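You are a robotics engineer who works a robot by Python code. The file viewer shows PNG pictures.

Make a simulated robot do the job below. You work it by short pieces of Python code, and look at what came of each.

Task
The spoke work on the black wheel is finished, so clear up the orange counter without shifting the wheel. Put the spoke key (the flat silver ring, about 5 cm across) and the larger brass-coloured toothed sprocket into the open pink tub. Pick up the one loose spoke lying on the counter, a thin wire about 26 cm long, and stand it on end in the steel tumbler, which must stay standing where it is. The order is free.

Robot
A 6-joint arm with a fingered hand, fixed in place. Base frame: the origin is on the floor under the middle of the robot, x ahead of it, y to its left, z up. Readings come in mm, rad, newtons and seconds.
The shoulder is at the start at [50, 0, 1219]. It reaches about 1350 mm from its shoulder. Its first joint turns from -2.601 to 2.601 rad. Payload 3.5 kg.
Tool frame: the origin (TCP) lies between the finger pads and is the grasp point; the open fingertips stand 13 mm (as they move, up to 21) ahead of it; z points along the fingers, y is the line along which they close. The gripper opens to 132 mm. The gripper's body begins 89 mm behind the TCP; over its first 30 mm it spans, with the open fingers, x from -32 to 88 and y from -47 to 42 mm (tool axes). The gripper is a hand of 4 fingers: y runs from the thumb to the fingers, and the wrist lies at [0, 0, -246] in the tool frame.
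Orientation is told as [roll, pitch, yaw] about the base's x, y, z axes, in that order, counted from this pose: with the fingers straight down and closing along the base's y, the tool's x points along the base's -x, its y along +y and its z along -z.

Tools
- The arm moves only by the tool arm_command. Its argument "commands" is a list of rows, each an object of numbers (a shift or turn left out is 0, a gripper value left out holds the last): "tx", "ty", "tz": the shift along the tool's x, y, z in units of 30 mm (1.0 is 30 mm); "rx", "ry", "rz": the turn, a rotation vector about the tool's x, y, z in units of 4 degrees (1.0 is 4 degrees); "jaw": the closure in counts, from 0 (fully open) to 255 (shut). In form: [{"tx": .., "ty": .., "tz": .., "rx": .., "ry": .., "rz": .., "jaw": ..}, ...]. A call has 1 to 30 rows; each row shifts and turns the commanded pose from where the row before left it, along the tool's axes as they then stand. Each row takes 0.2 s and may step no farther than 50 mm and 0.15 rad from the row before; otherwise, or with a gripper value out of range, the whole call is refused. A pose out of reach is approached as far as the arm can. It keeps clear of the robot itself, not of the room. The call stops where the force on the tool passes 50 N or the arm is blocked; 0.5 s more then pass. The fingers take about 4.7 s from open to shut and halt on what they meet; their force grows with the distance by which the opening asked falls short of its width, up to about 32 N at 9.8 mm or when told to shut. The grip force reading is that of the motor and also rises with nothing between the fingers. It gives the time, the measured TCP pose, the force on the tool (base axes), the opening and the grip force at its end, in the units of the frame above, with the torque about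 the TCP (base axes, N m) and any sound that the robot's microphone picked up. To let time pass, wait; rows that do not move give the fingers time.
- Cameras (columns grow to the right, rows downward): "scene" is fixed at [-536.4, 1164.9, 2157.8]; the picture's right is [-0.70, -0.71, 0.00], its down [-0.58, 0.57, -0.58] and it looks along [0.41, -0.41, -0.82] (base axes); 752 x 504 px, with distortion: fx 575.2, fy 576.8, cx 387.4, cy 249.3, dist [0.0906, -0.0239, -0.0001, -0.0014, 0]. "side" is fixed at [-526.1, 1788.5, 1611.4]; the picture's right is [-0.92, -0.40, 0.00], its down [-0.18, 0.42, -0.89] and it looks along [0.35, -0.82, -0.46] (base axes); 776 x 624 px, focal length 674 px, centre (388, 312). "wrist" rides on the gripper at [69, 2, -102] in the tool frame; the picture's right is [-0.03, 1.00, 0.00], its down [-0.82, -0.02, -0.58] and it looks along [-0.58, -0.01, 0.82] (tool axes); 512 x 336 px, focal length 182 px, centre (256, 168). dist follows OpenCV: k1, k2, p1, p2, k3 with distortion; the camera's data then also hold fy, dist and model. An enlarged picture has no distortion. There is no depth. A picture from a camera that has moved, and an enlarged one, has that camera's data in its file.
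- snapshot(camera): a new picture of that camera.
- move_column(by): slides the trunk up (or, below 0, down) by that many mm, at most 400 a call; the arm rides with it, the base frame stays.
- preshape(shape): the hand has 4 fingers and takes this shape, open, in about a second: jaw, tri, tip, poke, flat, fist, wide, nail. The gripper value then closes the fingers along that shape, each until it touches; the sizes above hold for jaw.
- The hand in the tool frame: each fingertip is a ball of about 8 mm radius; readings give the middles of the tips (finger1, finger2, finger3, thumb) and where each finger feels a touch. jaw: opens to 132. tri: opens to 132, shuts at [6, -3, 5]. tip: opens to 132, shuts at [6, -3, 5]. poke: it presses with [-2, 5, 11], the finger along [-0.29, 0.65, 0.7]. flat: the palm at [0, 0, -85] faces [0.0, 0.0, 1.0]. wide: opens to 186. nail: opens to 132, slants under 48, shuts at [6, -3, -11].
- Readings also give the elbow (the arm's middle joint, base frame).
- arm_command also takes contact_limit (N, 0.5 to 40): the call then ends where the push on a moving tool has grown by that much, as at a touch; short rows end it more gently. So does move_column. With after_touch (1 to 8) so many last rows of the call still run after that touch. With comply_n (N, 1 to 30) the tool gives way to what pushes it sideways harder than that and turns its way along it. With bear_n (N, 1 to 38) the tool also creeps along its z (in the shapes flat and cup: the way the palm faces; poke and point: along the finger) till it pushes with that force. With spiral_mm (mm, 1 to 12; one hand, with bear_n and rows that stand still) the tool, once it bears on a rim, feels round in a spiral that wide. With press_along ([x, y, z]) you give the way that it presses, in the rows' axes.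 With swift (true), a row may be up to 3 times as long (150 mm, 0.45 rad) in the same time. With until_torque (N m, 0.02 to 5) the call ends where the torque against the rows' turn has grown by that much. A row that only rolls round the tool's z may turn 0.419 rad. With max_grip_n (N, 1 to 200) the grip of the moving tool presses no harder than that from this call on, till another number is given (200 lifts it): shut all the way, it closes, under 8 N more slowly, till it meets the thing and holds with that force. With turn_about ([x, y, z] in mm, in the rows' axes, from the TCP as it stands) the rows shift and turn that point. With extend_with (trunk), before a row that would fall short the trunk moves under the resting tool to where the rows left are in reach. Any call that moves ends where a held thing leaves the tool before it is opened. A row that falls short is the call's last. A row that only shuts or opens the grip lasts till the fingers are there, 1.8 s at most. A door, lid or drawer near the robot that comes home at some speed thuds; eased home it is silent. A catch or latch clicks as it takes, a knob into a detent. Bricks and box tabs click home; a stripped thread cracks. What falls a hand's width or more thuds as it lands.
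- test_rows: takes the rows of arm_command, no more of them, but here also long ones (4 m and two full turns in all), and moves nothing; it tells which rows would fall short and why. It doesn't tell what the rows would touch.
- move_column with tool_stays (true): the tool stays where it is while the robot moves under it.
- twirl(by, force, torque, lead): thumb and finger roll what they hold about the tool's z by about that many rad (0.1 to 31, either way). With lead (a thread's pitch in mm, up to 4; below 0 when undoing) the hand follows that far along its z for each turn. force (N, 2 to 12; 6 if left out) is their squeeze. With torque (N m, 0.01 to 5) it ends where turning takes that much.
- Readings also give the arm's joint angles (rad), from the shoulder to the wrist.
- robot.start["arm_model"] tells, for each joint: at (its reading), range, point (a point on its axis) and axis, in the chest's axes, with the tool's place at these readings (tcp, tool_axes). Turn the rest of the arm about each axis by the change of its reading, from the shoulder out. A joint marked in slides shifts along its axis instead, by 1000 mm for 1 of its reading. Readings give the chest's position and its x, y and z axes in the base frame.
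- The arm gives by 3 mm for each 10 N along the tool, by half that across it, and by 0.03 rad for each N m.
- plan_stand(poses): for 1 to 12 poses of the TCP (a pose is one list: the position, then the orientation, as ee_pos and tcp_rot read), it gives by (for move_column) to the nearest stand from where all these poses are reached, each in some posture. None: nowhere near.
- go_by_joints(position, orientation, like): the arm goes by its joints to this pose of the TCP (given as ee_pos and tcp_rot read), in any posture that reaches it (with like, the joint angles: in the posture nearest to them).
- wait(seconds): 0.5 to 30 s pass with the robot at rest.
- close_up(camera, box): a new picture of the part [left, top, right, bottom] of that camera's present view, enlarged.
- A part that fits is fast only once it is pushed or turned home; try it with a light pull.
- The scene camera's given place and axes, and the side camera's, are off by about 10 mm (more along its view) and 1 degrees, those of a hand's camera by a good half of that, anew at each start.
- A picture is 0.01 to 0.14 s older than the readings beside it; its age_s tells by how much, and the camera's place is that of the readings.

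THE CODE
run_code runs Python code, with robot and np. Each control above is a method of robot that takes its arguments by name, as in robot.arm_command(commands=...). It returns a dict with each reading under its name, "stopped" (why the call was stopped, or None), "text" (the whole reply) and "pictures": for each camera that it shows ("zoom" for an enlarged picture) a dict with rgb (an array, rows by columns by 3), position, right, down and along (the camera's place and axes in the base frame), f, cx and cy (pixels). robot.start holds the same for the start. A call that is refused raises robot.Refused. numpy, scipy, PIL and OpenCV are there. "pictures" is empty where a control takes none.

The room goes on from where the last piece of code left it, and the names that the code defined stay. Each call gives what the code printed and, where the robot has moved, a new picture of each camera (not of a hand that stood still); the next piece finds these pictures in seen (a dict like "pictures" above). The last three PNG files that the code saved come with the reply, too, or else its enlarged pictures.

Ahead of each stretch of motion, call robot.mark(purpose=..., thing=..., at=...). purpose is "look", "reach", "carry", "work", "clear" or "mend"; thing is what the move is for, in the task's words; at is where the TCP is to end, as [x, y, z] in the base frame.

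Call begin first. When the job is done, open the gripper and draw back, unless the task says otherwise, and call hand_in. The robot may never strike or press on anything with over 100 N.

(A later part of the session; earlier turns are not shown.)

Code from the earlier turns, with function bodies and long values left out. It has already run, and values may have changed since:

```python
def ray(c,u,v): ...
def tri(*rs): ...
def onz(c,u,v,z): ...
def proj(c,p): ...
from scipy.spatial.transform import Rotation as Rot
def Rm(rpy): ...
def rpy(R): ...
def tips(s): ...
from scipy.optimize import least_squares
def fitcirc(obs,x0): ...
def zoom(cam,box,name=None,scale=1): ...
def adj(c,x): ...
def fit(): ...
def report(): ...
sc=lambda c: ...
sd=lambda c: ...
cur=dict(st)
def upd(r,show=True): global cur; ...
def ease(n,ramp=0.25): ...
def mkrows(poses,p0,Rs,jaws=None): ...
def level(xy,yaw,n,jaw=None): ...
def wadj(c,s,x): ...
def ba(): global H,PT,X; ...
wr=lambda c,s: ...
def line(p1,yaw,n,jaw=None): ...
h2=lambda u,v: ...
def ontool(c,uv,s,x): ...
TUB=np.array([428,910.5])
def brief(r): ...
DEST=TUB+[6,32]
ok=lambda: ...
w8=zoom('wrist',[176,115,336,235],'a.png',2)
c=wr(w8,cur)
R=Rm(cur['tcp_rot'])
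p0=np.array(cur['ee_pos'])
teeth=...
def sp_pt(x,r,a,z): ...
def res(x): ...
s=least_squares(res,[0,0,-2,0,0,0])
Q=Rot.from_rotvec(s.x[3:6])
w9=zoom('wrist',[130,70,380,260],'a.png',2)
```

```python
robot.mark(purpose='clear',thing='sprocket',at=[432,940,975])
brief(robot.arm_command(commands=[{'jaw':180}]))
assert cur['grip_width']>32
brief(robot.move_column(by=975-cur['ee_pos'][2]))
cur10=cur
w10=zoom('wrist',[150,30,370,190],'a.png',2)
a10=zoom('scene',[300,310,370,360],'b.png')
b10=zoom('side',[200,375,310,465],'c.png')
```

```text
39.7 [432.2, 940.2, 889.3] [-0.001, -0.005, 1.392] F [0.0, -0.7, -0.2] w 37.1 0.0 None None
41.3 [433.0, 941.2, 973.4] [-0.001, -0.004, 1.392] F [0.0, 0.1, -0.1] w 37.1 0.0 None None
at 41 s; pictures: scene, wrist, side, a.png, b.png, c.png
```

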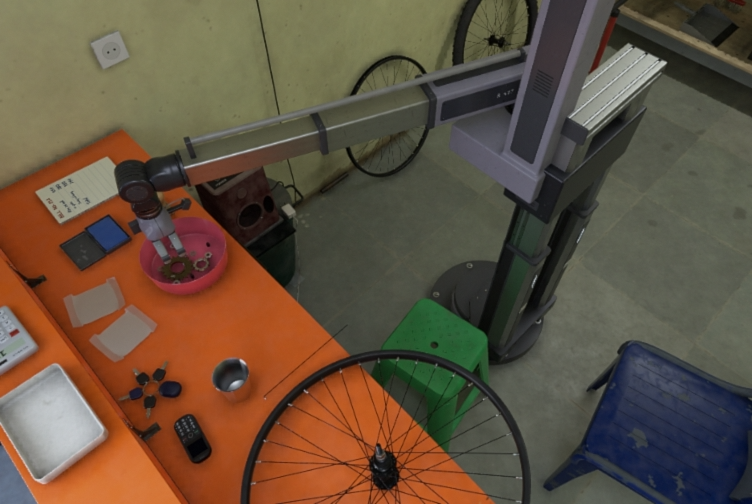

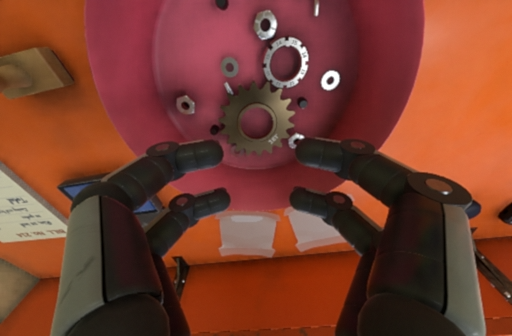

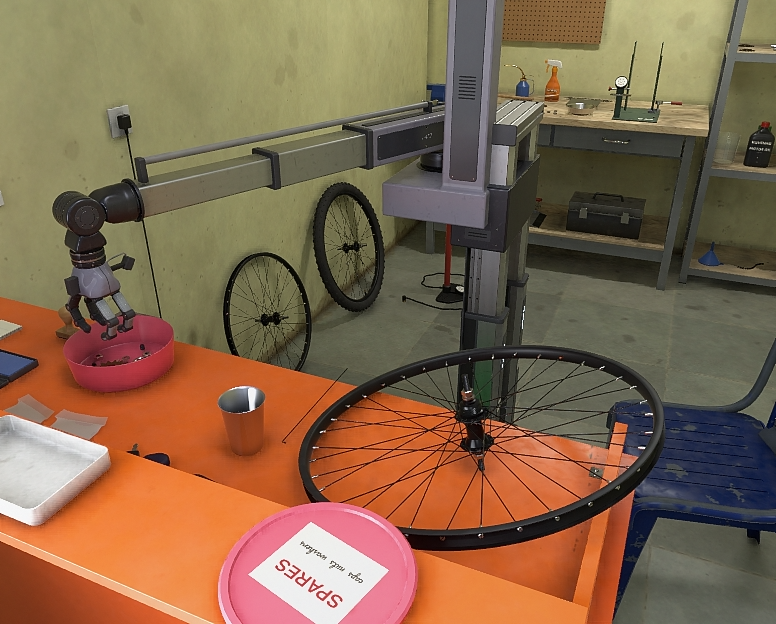

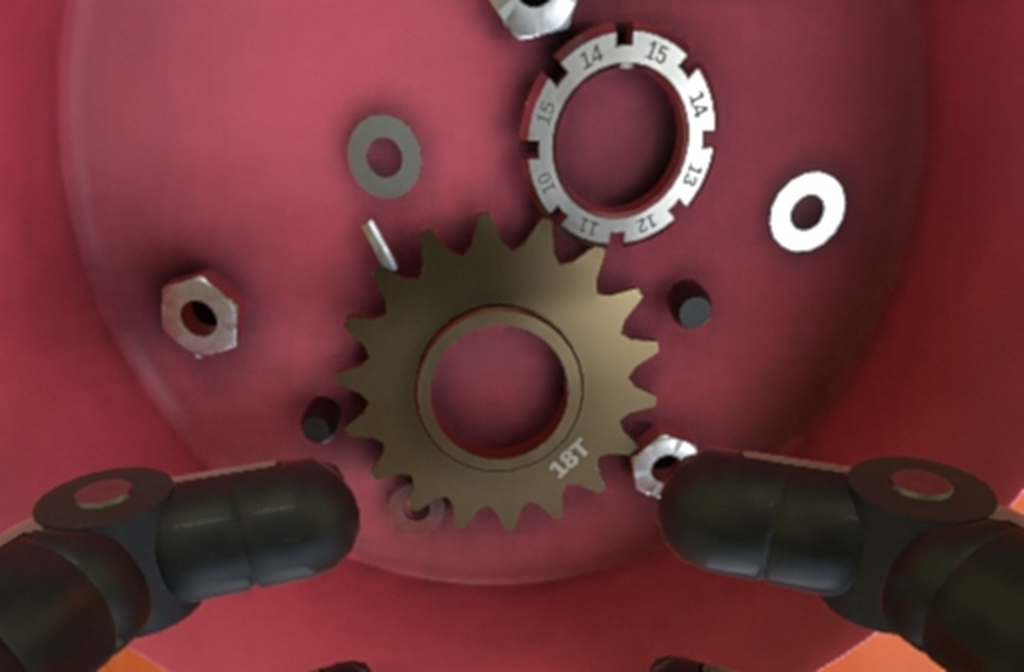

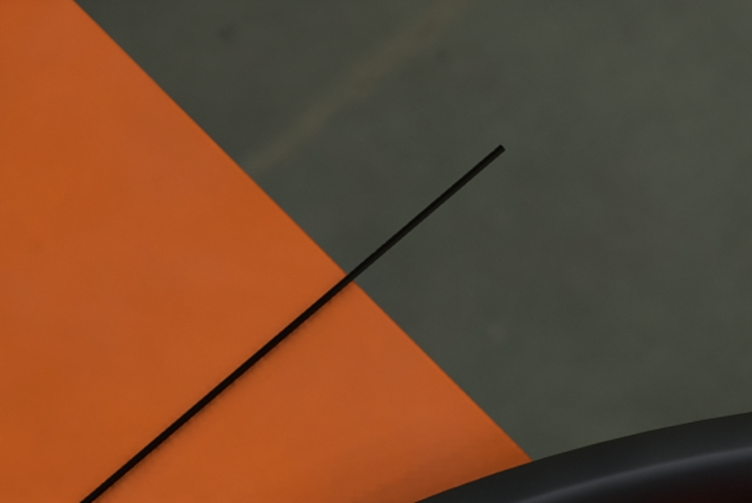

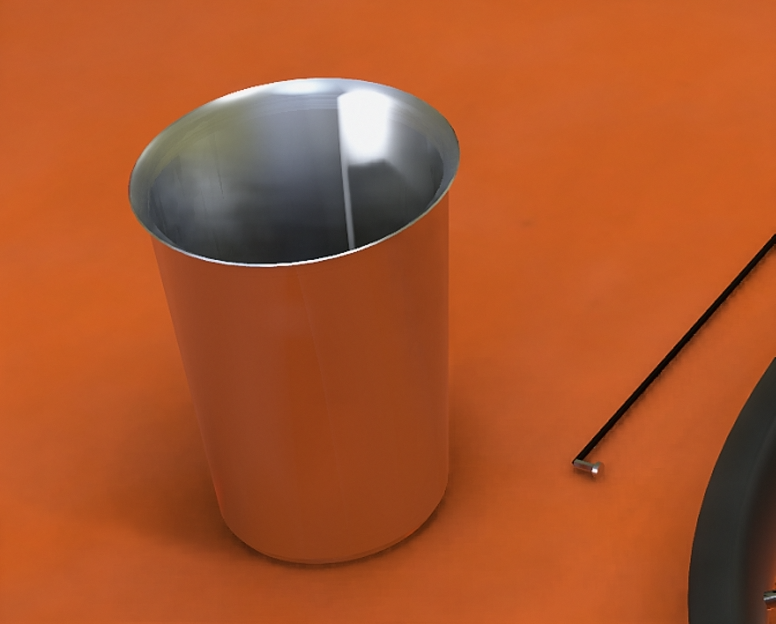

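```python
tipp=onz(sc(a10),503,148,881.2);e1=onz(sc(a10),74,0,880.2);e2=onz(sc(a10),531,460,880.2)
edge_y=e1[1]+(e2[1]-e1[1])*(3.3-e1[0])/(e2[0]-e1[0])
print('tip',tipp,'edge',e1,e2,edge_y)
print('cup base r',[np.linalg.norm(onz(sd(b10),u,v,882)[:2]-[52.5,1031.5]) for u,v in[(224,521),(312,562),(400,541),(447,485)]])
GY=(tipp[1]+edge_y-8)/2+0.5
print(GY)
robot.mark(purpose='reach',thing='loose spoke',at=[3.2,GY,885])
brief(robot.preshape(shape='jaw'))
upd(robot.arm_command(commands=line([3.2,GY,cur['ee_pos'][2]],np.radians(89.8),18,215),max_grip_n=200))
cur11=cur
w11=zoom('wrist',[186,70,326,220],'a.png',2)
a11=zoom('scene',[300,270,390,350],'b.png')
b11=zoom('side',[295,300,385,395],'c.png')
```

```text
tip [  2.923 741.565 881.2  ] edge [108.984 788.772 880.2  ] [-62.157 792.956 880.2  ] 791.3558688905093
cup base r [np.float64(28.503726674732626), np.float64(27.76484823487406), np.float64(27.449480701212696), np.float64(26.791867731165695)]
762.9604176106672
42.2 [433.0, 941.0, 973.7] [-0.001, -0.005, 1.392] F [-0.6, 0.6, 0.7] w 128.8 0.1 None None
t: 46.2
ee_pos: [3.5, 760.7, 975.2]
tcp_rot: [-0.003, 0.003, 1.562]
force: [0.2, 0.3, 0.0]
ft_torque: [-0.01, -0.04, 0.02]
grip_width: 19.9
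gripper_force: 0.1
shape: jaw
fingertips: [[18.2, 18.0, 5.5], [-17.6, 18.1, 4.7], [-18.1, -17.5, 4.7], [18.5, -17.3, 5.8]]
joint angles: [-1.634, 0.0, 0.127, 0.155, -0.003, -1.573, -1.501]
elbow: [7.6, 661.1, 1222.7]
joints allow a turn about the tool's z of: [4.363, -1.396]
trunk travel left (down, up): [-887.0, 83.0]
chest position: [0.1, -0.1, 1221.7]
chest axes: [[1.0, 0.0, 0.0001], [0.0, 1.0, 0.0], [-0.0001, 0.0, 1.0]]
at 46 s; pictures: scene, wrist, side, a.png, b.png, c.png
```

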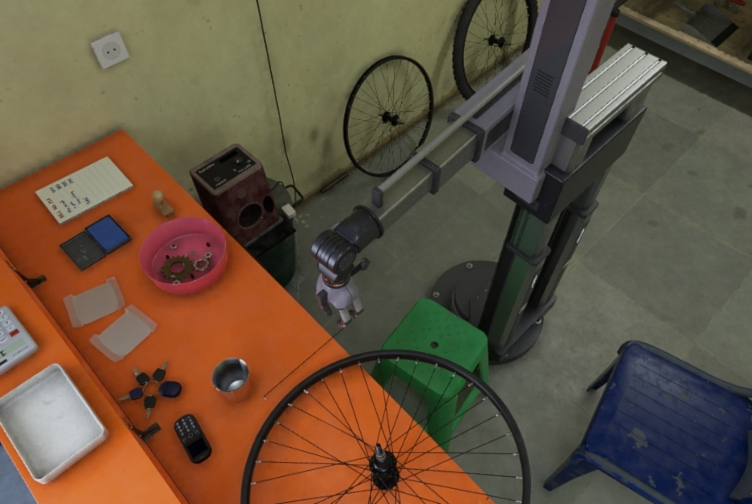

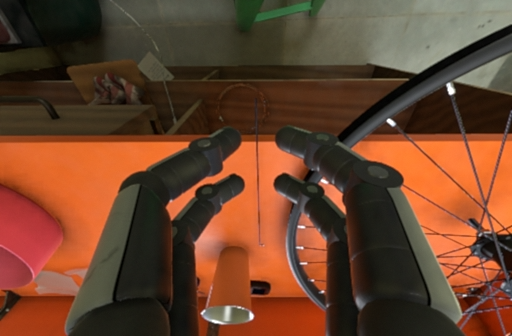

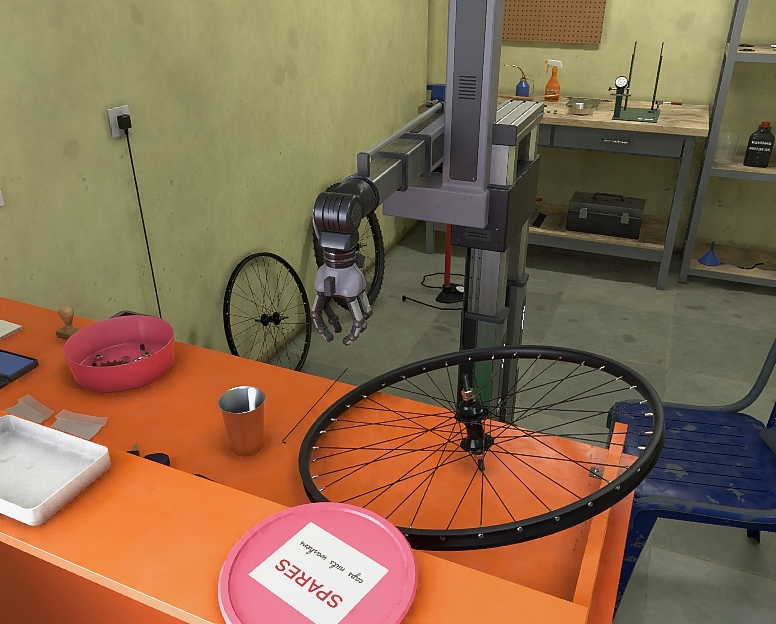

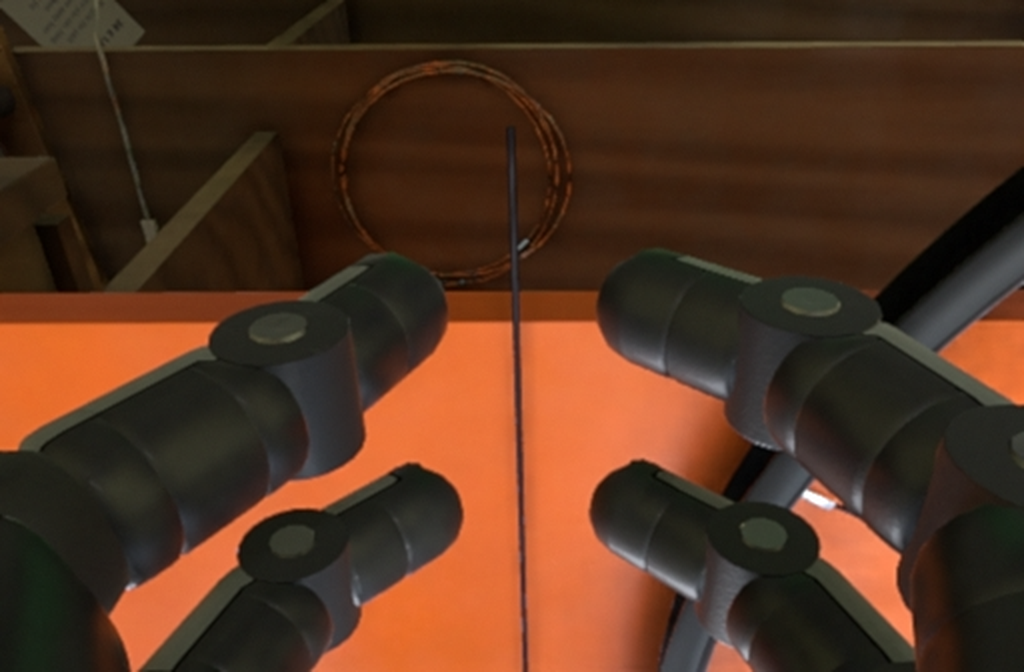

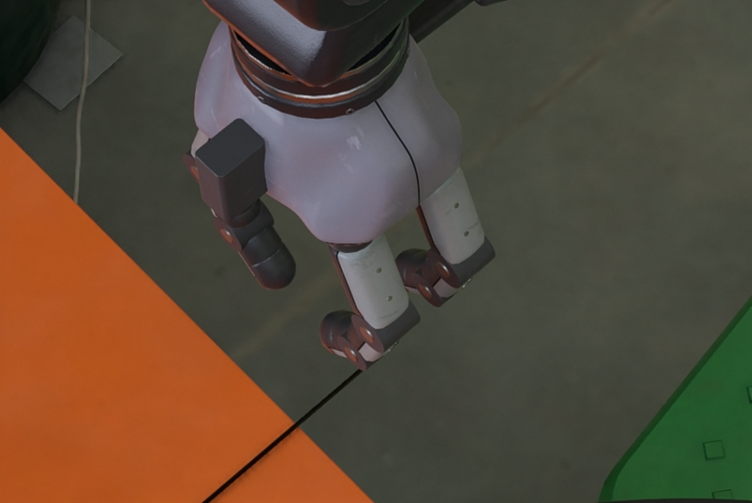

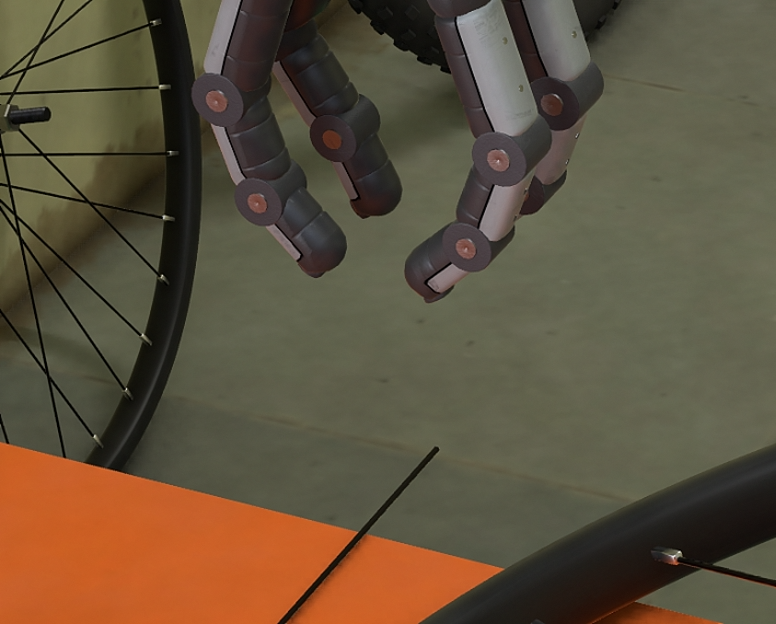

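```python
c=wr(w11,cur11)
print('tip',onz(c,511/2,127/2,881.2),'mid',onz(c,526/2,670/2,881.2),'edge',onz(c,516/2,321/2,880.1))
T=tips(cur)
for t in T: print(t,proj(c,t)*2,proj(sc(a11),t),proj(sd(b11),t))
print(tri(ray(sc(a11),277,270),ray(sd(b11),320,246)),tri(ray(sc(a11),339,331),ray(sd(b11),431,269)))
print(tri(ray(sc(a10),503,148),ray(sd(b11),437,449)))
```

```text
tip [  3.005 739.046 881.2  ] mid [  4.29  926.897 881.2  ] edge [  3.454 788.612 880.1  ]
[-14.643 742.642 969.701] [632.935 310.01 ] [411.307 263.134] [479.701 211.227]
[-14.43  778.444 970.393] [621.407 508.858] [339.192 322.487] [426.6   264.174]
[ 21.172 778.631 970.498] [407.214 515.19 ] [273.793 262.047] [318.227 241.384]
[ 20.654 742.031 969.507] [383.834 312.827] [348.071 203.59 ] [375.352 189.283]
(array([ 19.016, 779.952, 969.742]), [0.8157246022606283, 0.815724602260654]) (array([-17.149, 780.97 , 970.669]), [0.015424381784770866, 0.01542438178488971])
(array([  3.402, 741.283, 880.292]), [0.0921895903783171, 0.09218959037813076])
at 46 s; pictures: none, as the robot has not moved
```

```python
brief(robot.move_column(by=900-cur['ee_pos'][2]));print(cur['chest position'])
zc=lambda:(cur['ee_pos'][2]+cur['chest position'][2]-246.2)/2
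brief(robot.move_column(by=886.0-zc(),contact_limit=3));print(cur['chest position'])
cur12=cur
w12=zoom('wrist',[206,110,316,210],'a.png',2)
a12=zoom('scene',[305,300,375,355],'b.png')
b12=zoom('side',[310,345,375,400],'c.png')
```

```text
47.6 [2.6, 760.1, 899.3] [-0.002, 0.003, 1.562] F [0.3, -0.6, -0.3] w 19.9 0.1 None None
[0.2, 0.3, 1146.0]
49.0 [3.9, 759.9, 886.4] [-0.003, 0.003, 1.562] F [-0.6, 0.3, -0.4] w 19.9 0.1 None None
[0.1, -1.5, 1133.0]
at 49 s; pictures: scene, wrist, side, a.png, b.png, c.png
```

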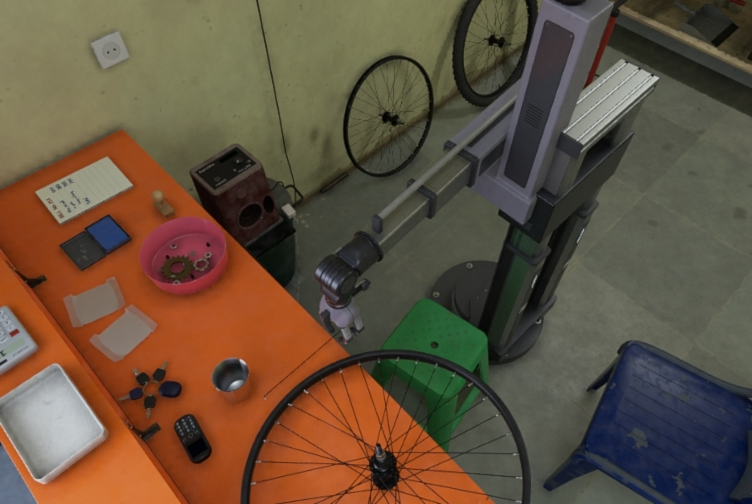

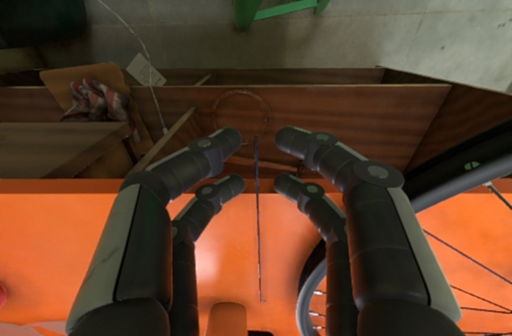

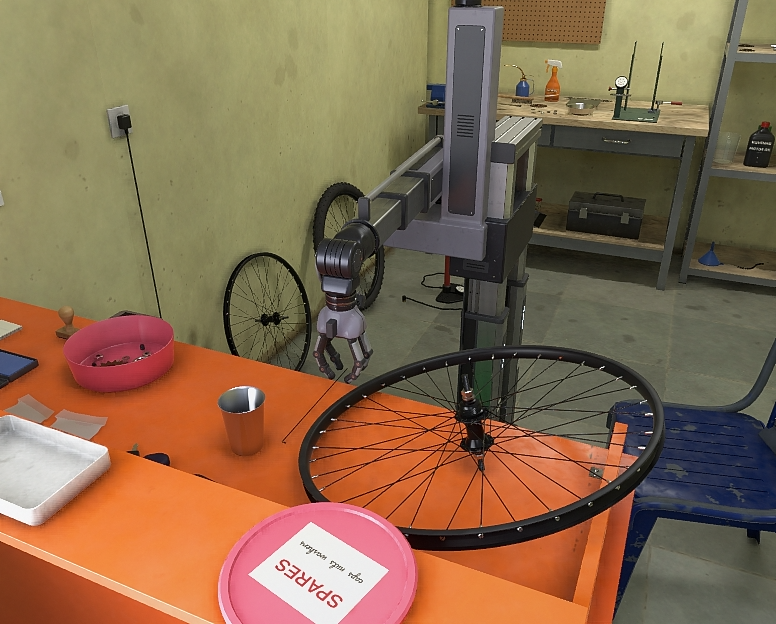

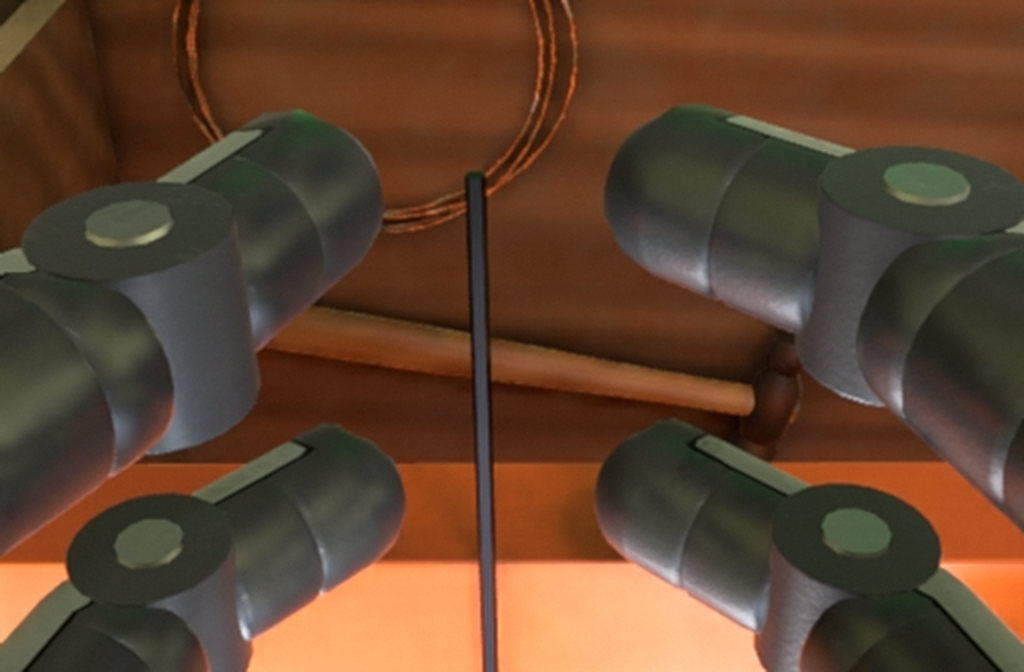

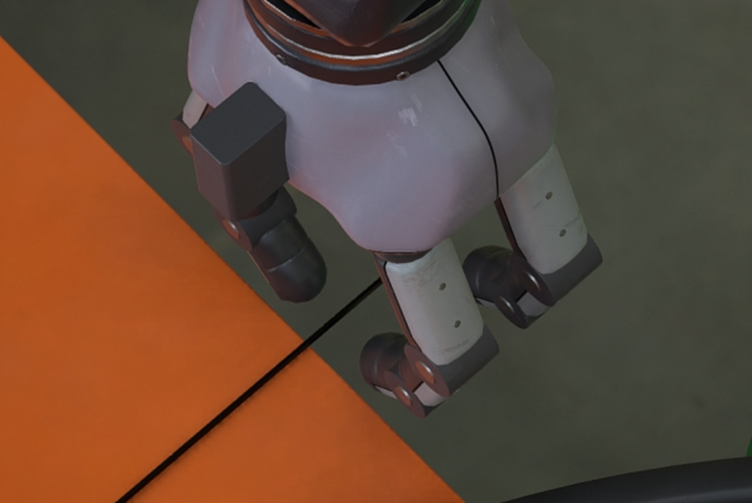

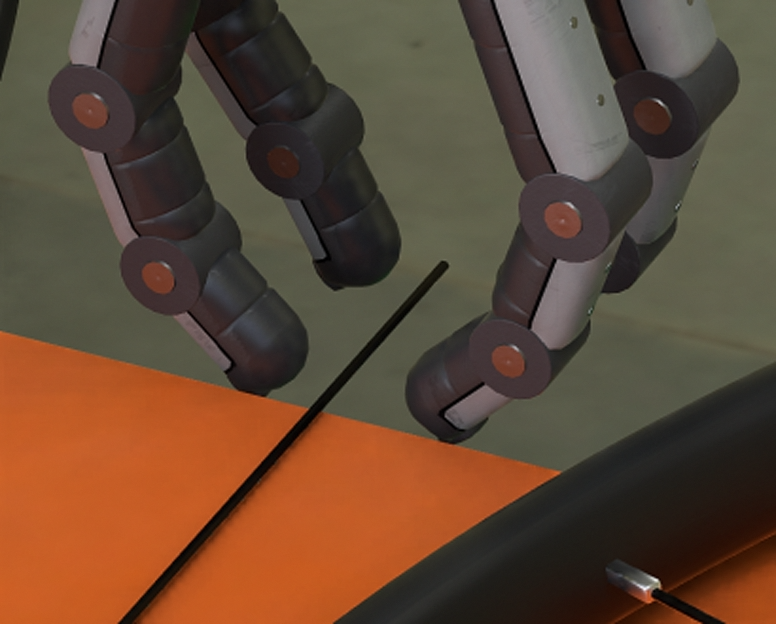

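```python
brief(robot.move_column(by=-1.7));print(cur['chest position'])
upd(robot.arm_command(commands=[{'jaw':255}],max_grip_n=14))
cur13=cur
w13=zoom('wrist',[206,110,316,210],'a.png',2)
a13=zoom('scene',[255,300,375,405],'b.png')
b13=zoom('side',[310,345,375,400],'c.png')
```

```text
49.6 [3.5, 760.3, 883.9] [-0.003, 0.003, 1.562] F [0.7, -0.6, -0.4] w 19.9 0.1 None None
[-0.7, 0.1, 1130.7]
t: 51.3
ee_pos: [3.5, 760.3, 884.1]
tcp_rot: [-0.003, 0.003, 1.562]
force: [-0.3, 0.5, -0.6]
mean force: [-0.13, 0.18, 0.12]
ft_torque: [-0.01, 0.0, 0.0]
grip_width: 0.1
gripper_force: 14.2
shape: jaw
fingertips: [[18.4, 4.1, 4.3], [-17.7, 4.5, 2.6], [-18.2, -3.9, 4.1], [18.9, -5.1, 4.7]]
joint angles: [-1.634, 0.0, 0.127, 0.155, -0.003, -1.573, -1.503]
elbow: [8.0, 658.2, 1133.3]
joints allow a turn about the tool's z of: [4.363, -1.396]
trunk travel left (down, up): [-796.0, 174.0]
chest position: [-0.7, 0.0, 1130.8]
chest axes: [[1.0, 0.0, 0.0], [0.0, 1.0, 0.0], [0.0, 0.0, 1.0]]
at 51 s; pictures: scene, wrist, side, a.png, b.png, c.png
```

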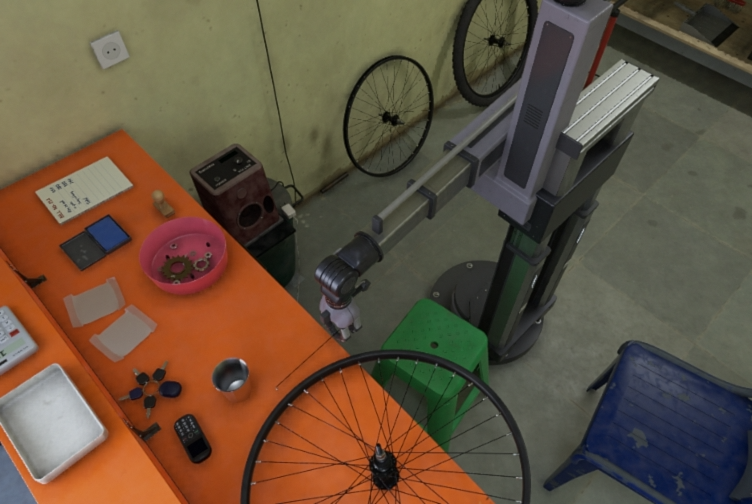

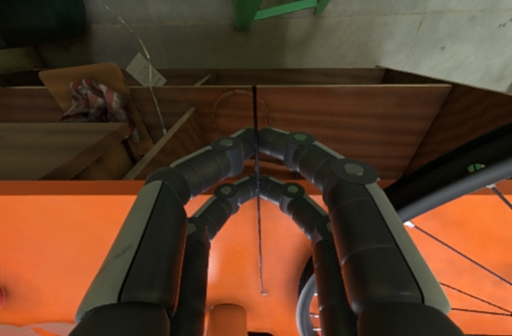

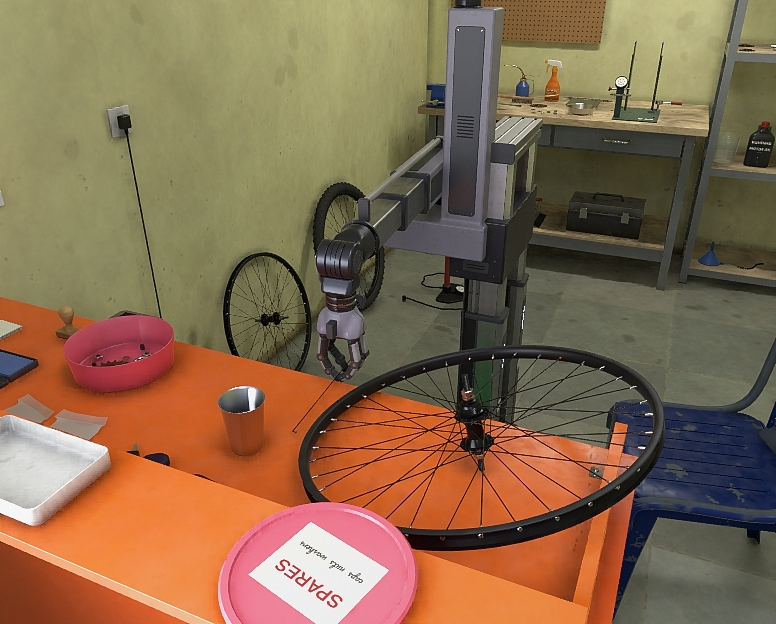

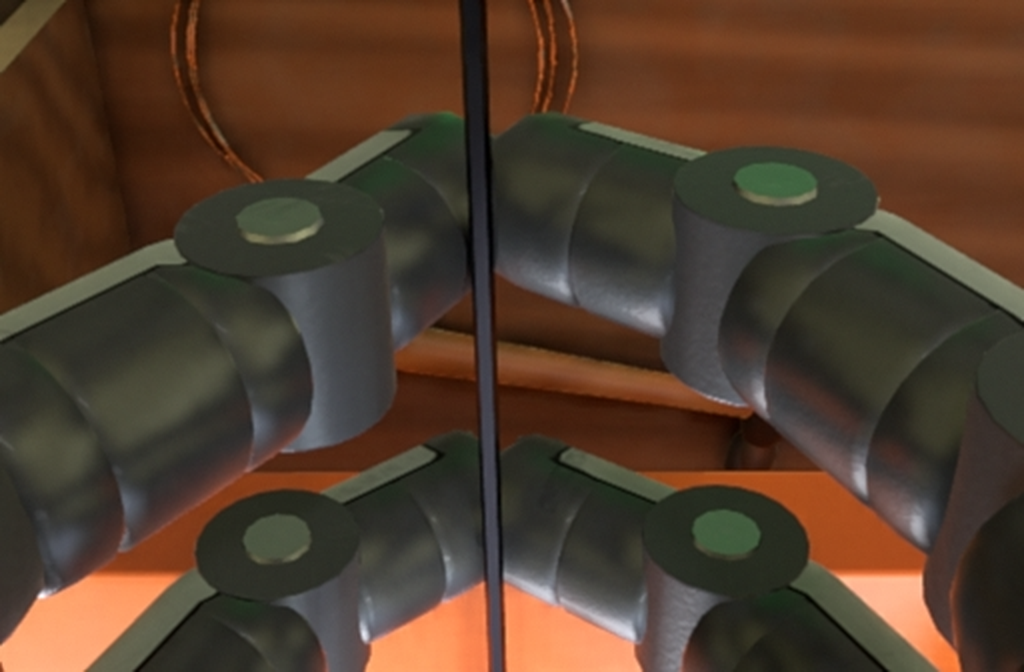

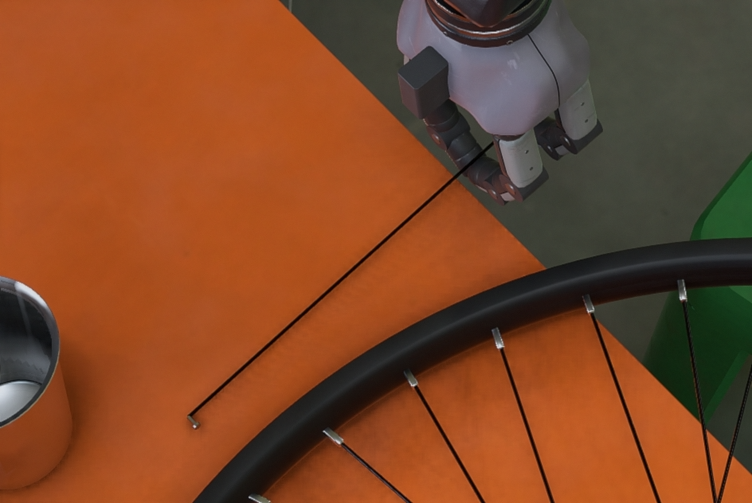

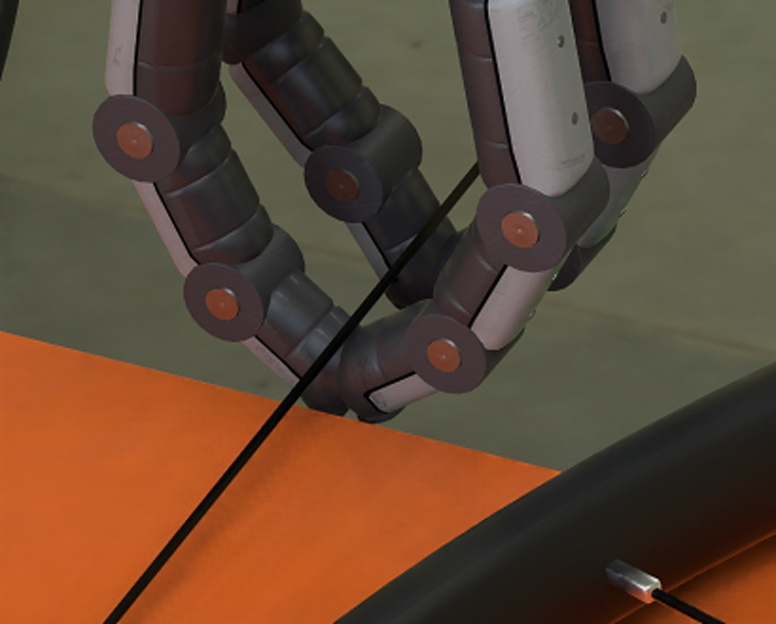

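```python
print('elbow',onz(sc(a13),189,416,881.5))
for uv in[(752,238),(650,245),(545,269),(450,303),(350,357),(260,430)]: 
    print(uv,onz(sc(a13),*uv,900),onz(sc(a13),*uv,915))
w14=zoom('wrist',[300,90,512,260],'a.png',2)
b14=zoom('side',[280,345,420,455],'b.png')
w15=zoom('wrist',[206,70,316,200],'c.png',2)
```

```text
elbow [  1.707 966.473 881.5  ]
(752, 238) [-129.271  715.658  900.   ] [-134.109  720.935  915.   ]
(650, 245) [-96.563 753.806 900.   ] [-101.792  758.627  915.   ]
(545, 269) [-69.551 799.008 900.   ] [-75.103 803.288 915.   ]
(450, 303) [-50.163 843.748 900.   ] [-55.947 847.493 915.   ]
(350, 357) [-37.15  896.162 900.   ] [-43.09 899.28 915.  ]
(260, 430) [-35.048 949.984 900.   ] [-41.013 952.459 915.   ]
at 51 s; pictures: a.png, b.png, c.png
```

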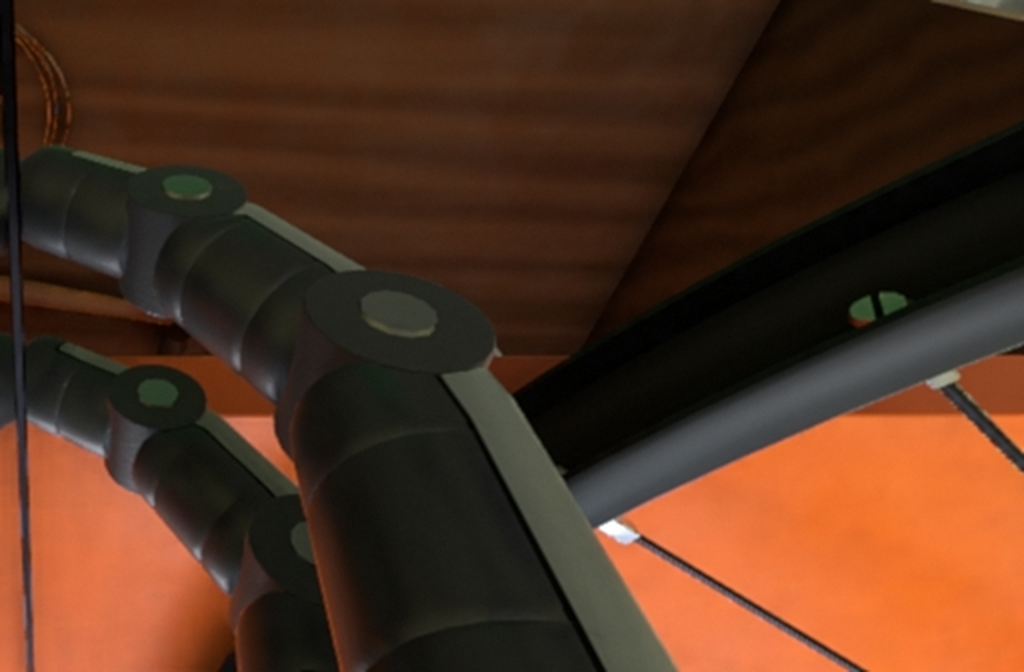

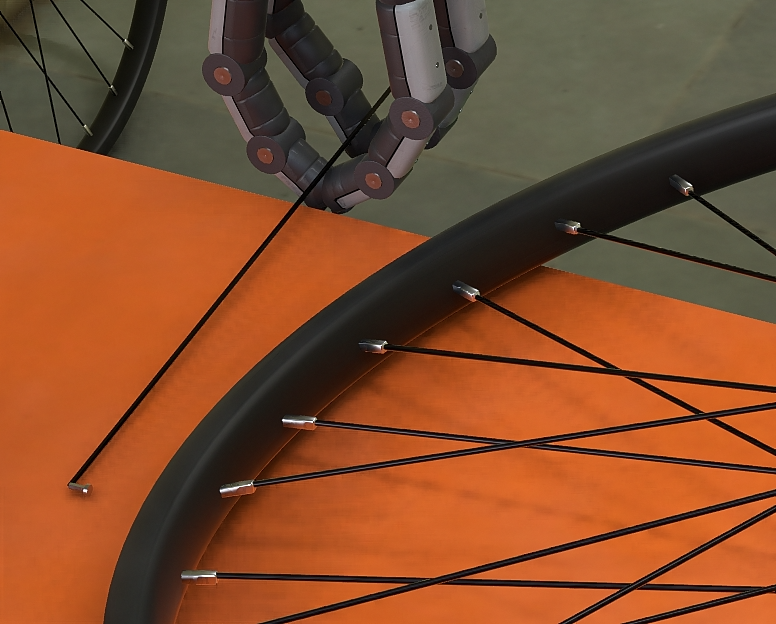

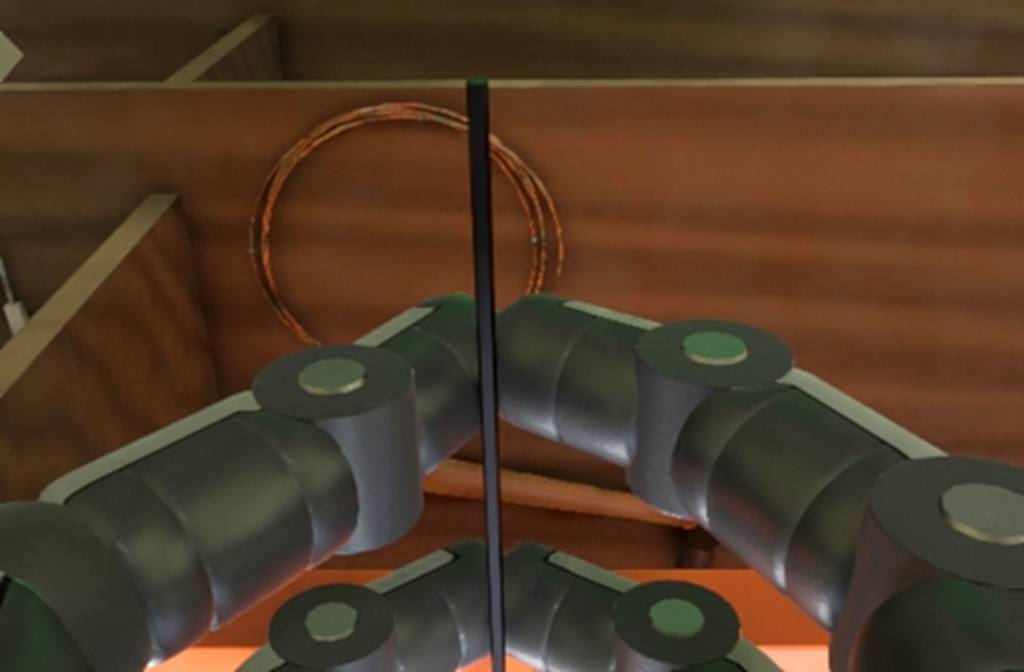

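```python
robot.mark(purpose='mend',thing='loose spoke',at=[3.5,732,876.5])
rows=[{'jaw':228}]+line([3.5,732.5,cur['ee_pos'][2]],np.radians(90),3,190)
brief(robot.arm_command(commands=rows,max_grip_n=200))
assert abs(cur['ee_pos'][1]-732)<4
brief(robot.preshape(shape='nail'))
cur16=cur
w16=zoom('wrist',[186,110,336,320],'a.png',2)
a16=zoom('scene',[255,290,385,405],'b.png')
b16=zoom('side',[280,335,410,445],'c.png')
```

```text
53.2 [3.6, 732.6, 884.6] [0.004, -0.006, 1.573] F [0.1, 0.5, -1.1] w 33.0 0.1 None None
54.1 [3.6, 733.0, 884.6] [0.004, -0.005, 1.573] F [-0.6, -0.2, 0.4] w 123.0 0.0 None None
at 54 s; pictures: scene, wrist, side, a.png, b.png, c.png
```

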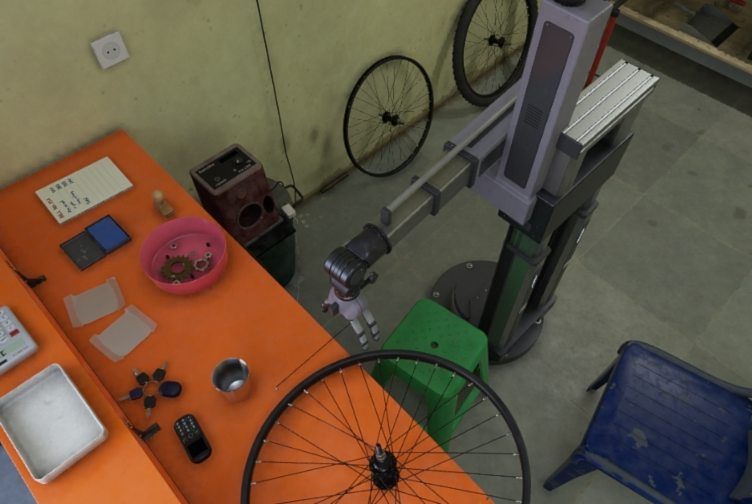

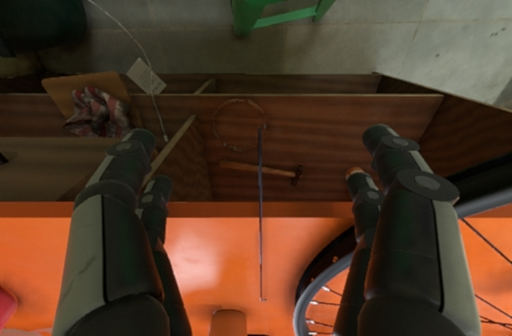

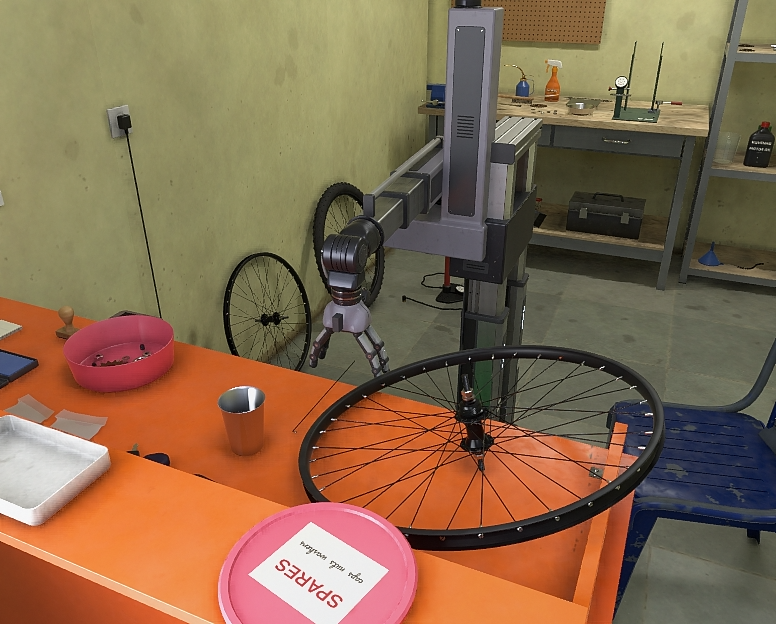

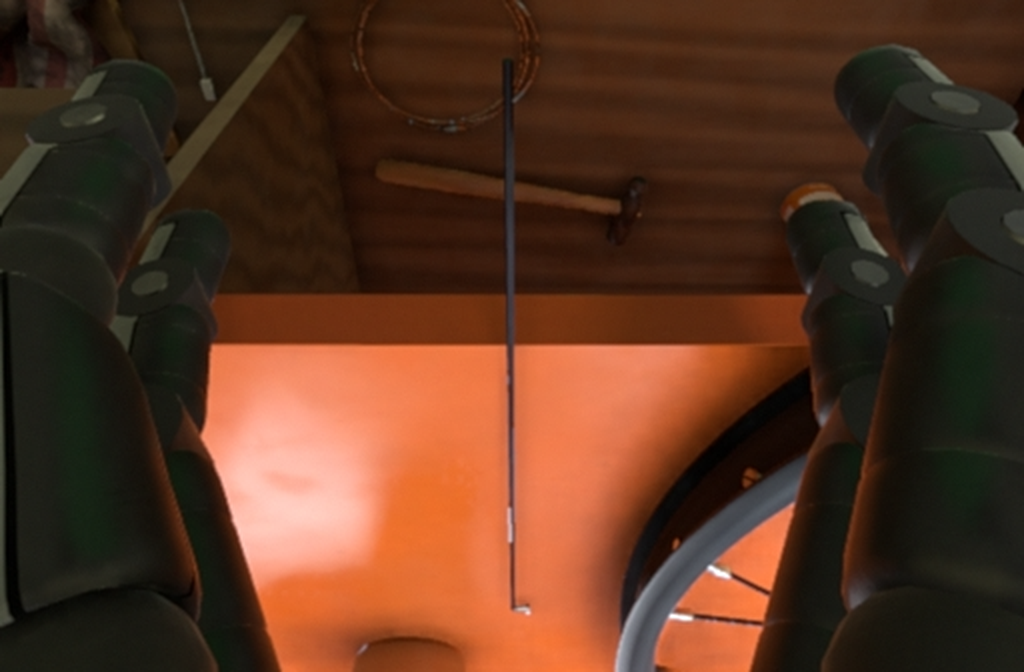

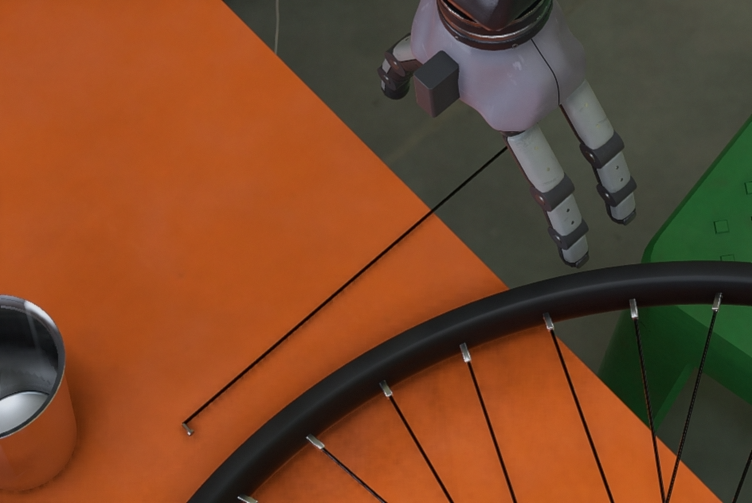

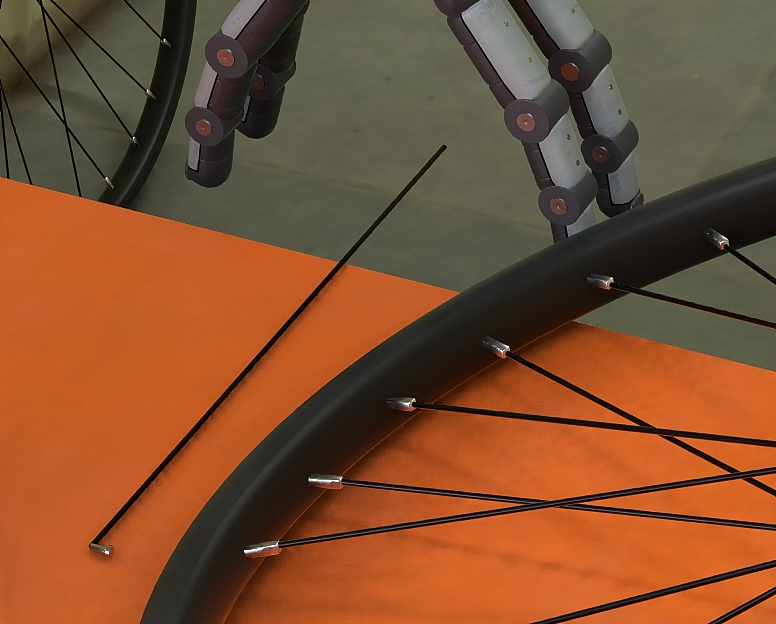

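```python
c=wr(w16,cur16)
t_w=onz(c,508/2,60/2,880.8);e_w=onz(c,513/2,607/2,881.5);print(t_w,e_w,onz(c,510/2,300/2,881))
print(onz(sd(b16),445,147,880.8),tri(ray(sc(a16),183,426),ray(sd(b16),91,545)))
gx=t_w[0]+(e_w[0]-t_w[0])*0.1
Rg=Rm([0,0,np.arctan2(e_w[1]-t_w[1],e_w[0]-t_w[0])])@Rot.from_rotvec([0,np.radians(-1.6),0]).as_matrix()
print(gx,Rg)
rows=line([gx,cur['ee_pos'][1],cur['ee_pos'][2]],Rg,10,230)+[{'jaw':230}]
brief(robot.arm_command(commands=rows))
print(cur['fingertips'])
if cur['grip_width']>16:
    brief(robot.arm_command(commands=[{'jaw':230}]*int(np.ceil((cur['grip_width']-13)/5.6))))
print(cur['fingertips'],cur['chest position'],tips(cur))
```

```text
[  1.345 707.2   880.8  ] [  2.405 958.289 881.5  ] [  1.661 770.571 881.   ]
[  1.151 709.944 880.8  ] (array([  0.664, 967.701, 882.586]), [0.3295485635361888, 0.32954856353625267])
1.4507562486232852 [[-0.004 -1.     0.   ]
 [-1.     0.004  0.028]
 [-0.028  0.    -1.   ]]
58.8 [0.7, 732.3, 884.5] [-0.003, -0.023, 1.574] F [-0.2, -0.1, 0.5] w 12.6 0.1 None None
[[17.9, 13.8, -11.3], [-17.9, 14.2, -11.6], [-18.2, -14.5, -11.1], [18.8, -14.6, -11.6]]
[[17.9, 13.8, -11.3], [-17.9, 14.2, -11.6], [-18.2, -14.5, -11.1], [18.8, -14.6, -11.6]] [-0.7, 0.0, 1130.8] [[-13.076 714.102 895.344]
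 [-13.591 749.884 896.466]
 [ 15.109 750.285 896.059]
 [ 15.326 713.284 895.708]]
at 59 s; pictures: scene, wrist, side
```

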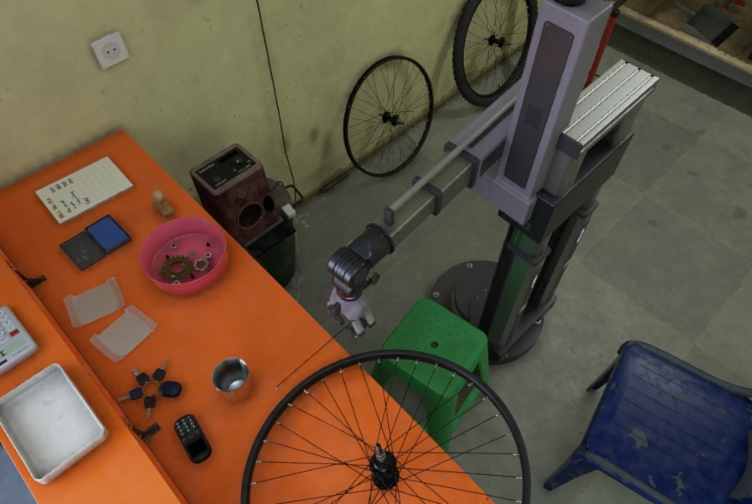

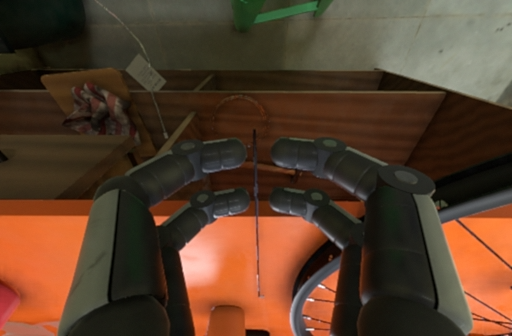

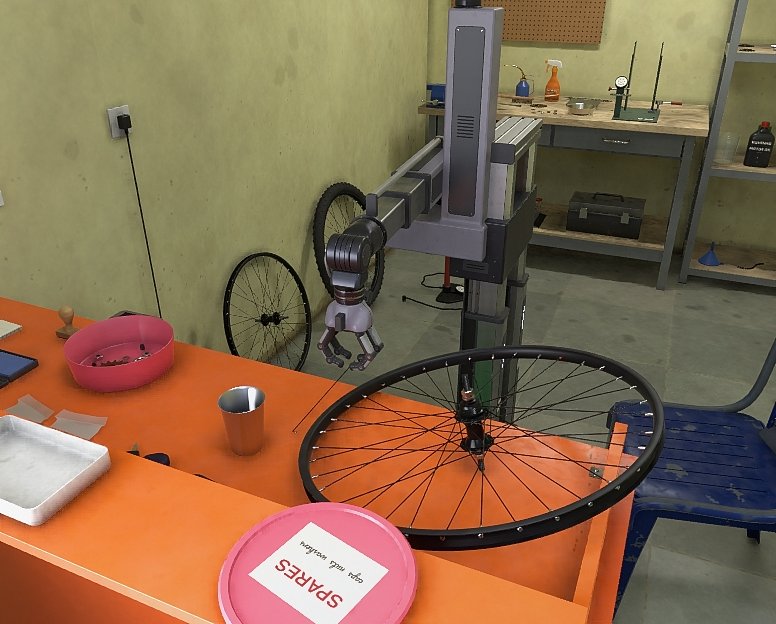

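```python
cur17=cur
w17=zoom('wrist',[206,120,316,225],'a.png',2)
b17=zoom('side',[325,345,372,385],'b.png')
a17=zoom('scene',[325,300,385,345],'c.png')
for t in tips(cur): print(proj(wr(w17,cur),t)*2,proj(sd(b17),t),proj(sc(a17),t))
print(b17['f'])
```

```text
[637.471 204.965] [571.583 191.502] [432.08  212.792]
[625.117 506.008] [458.063 318.599] [313.999 314.811]
[350.541 510.453] [257.471 278.086] [223.277 233.653]
[309.411 205.95 ] [380.322 143.818] [346.207 129.094]
10520.4
at 59 s; pictures: a.png, b.png, c.png
```

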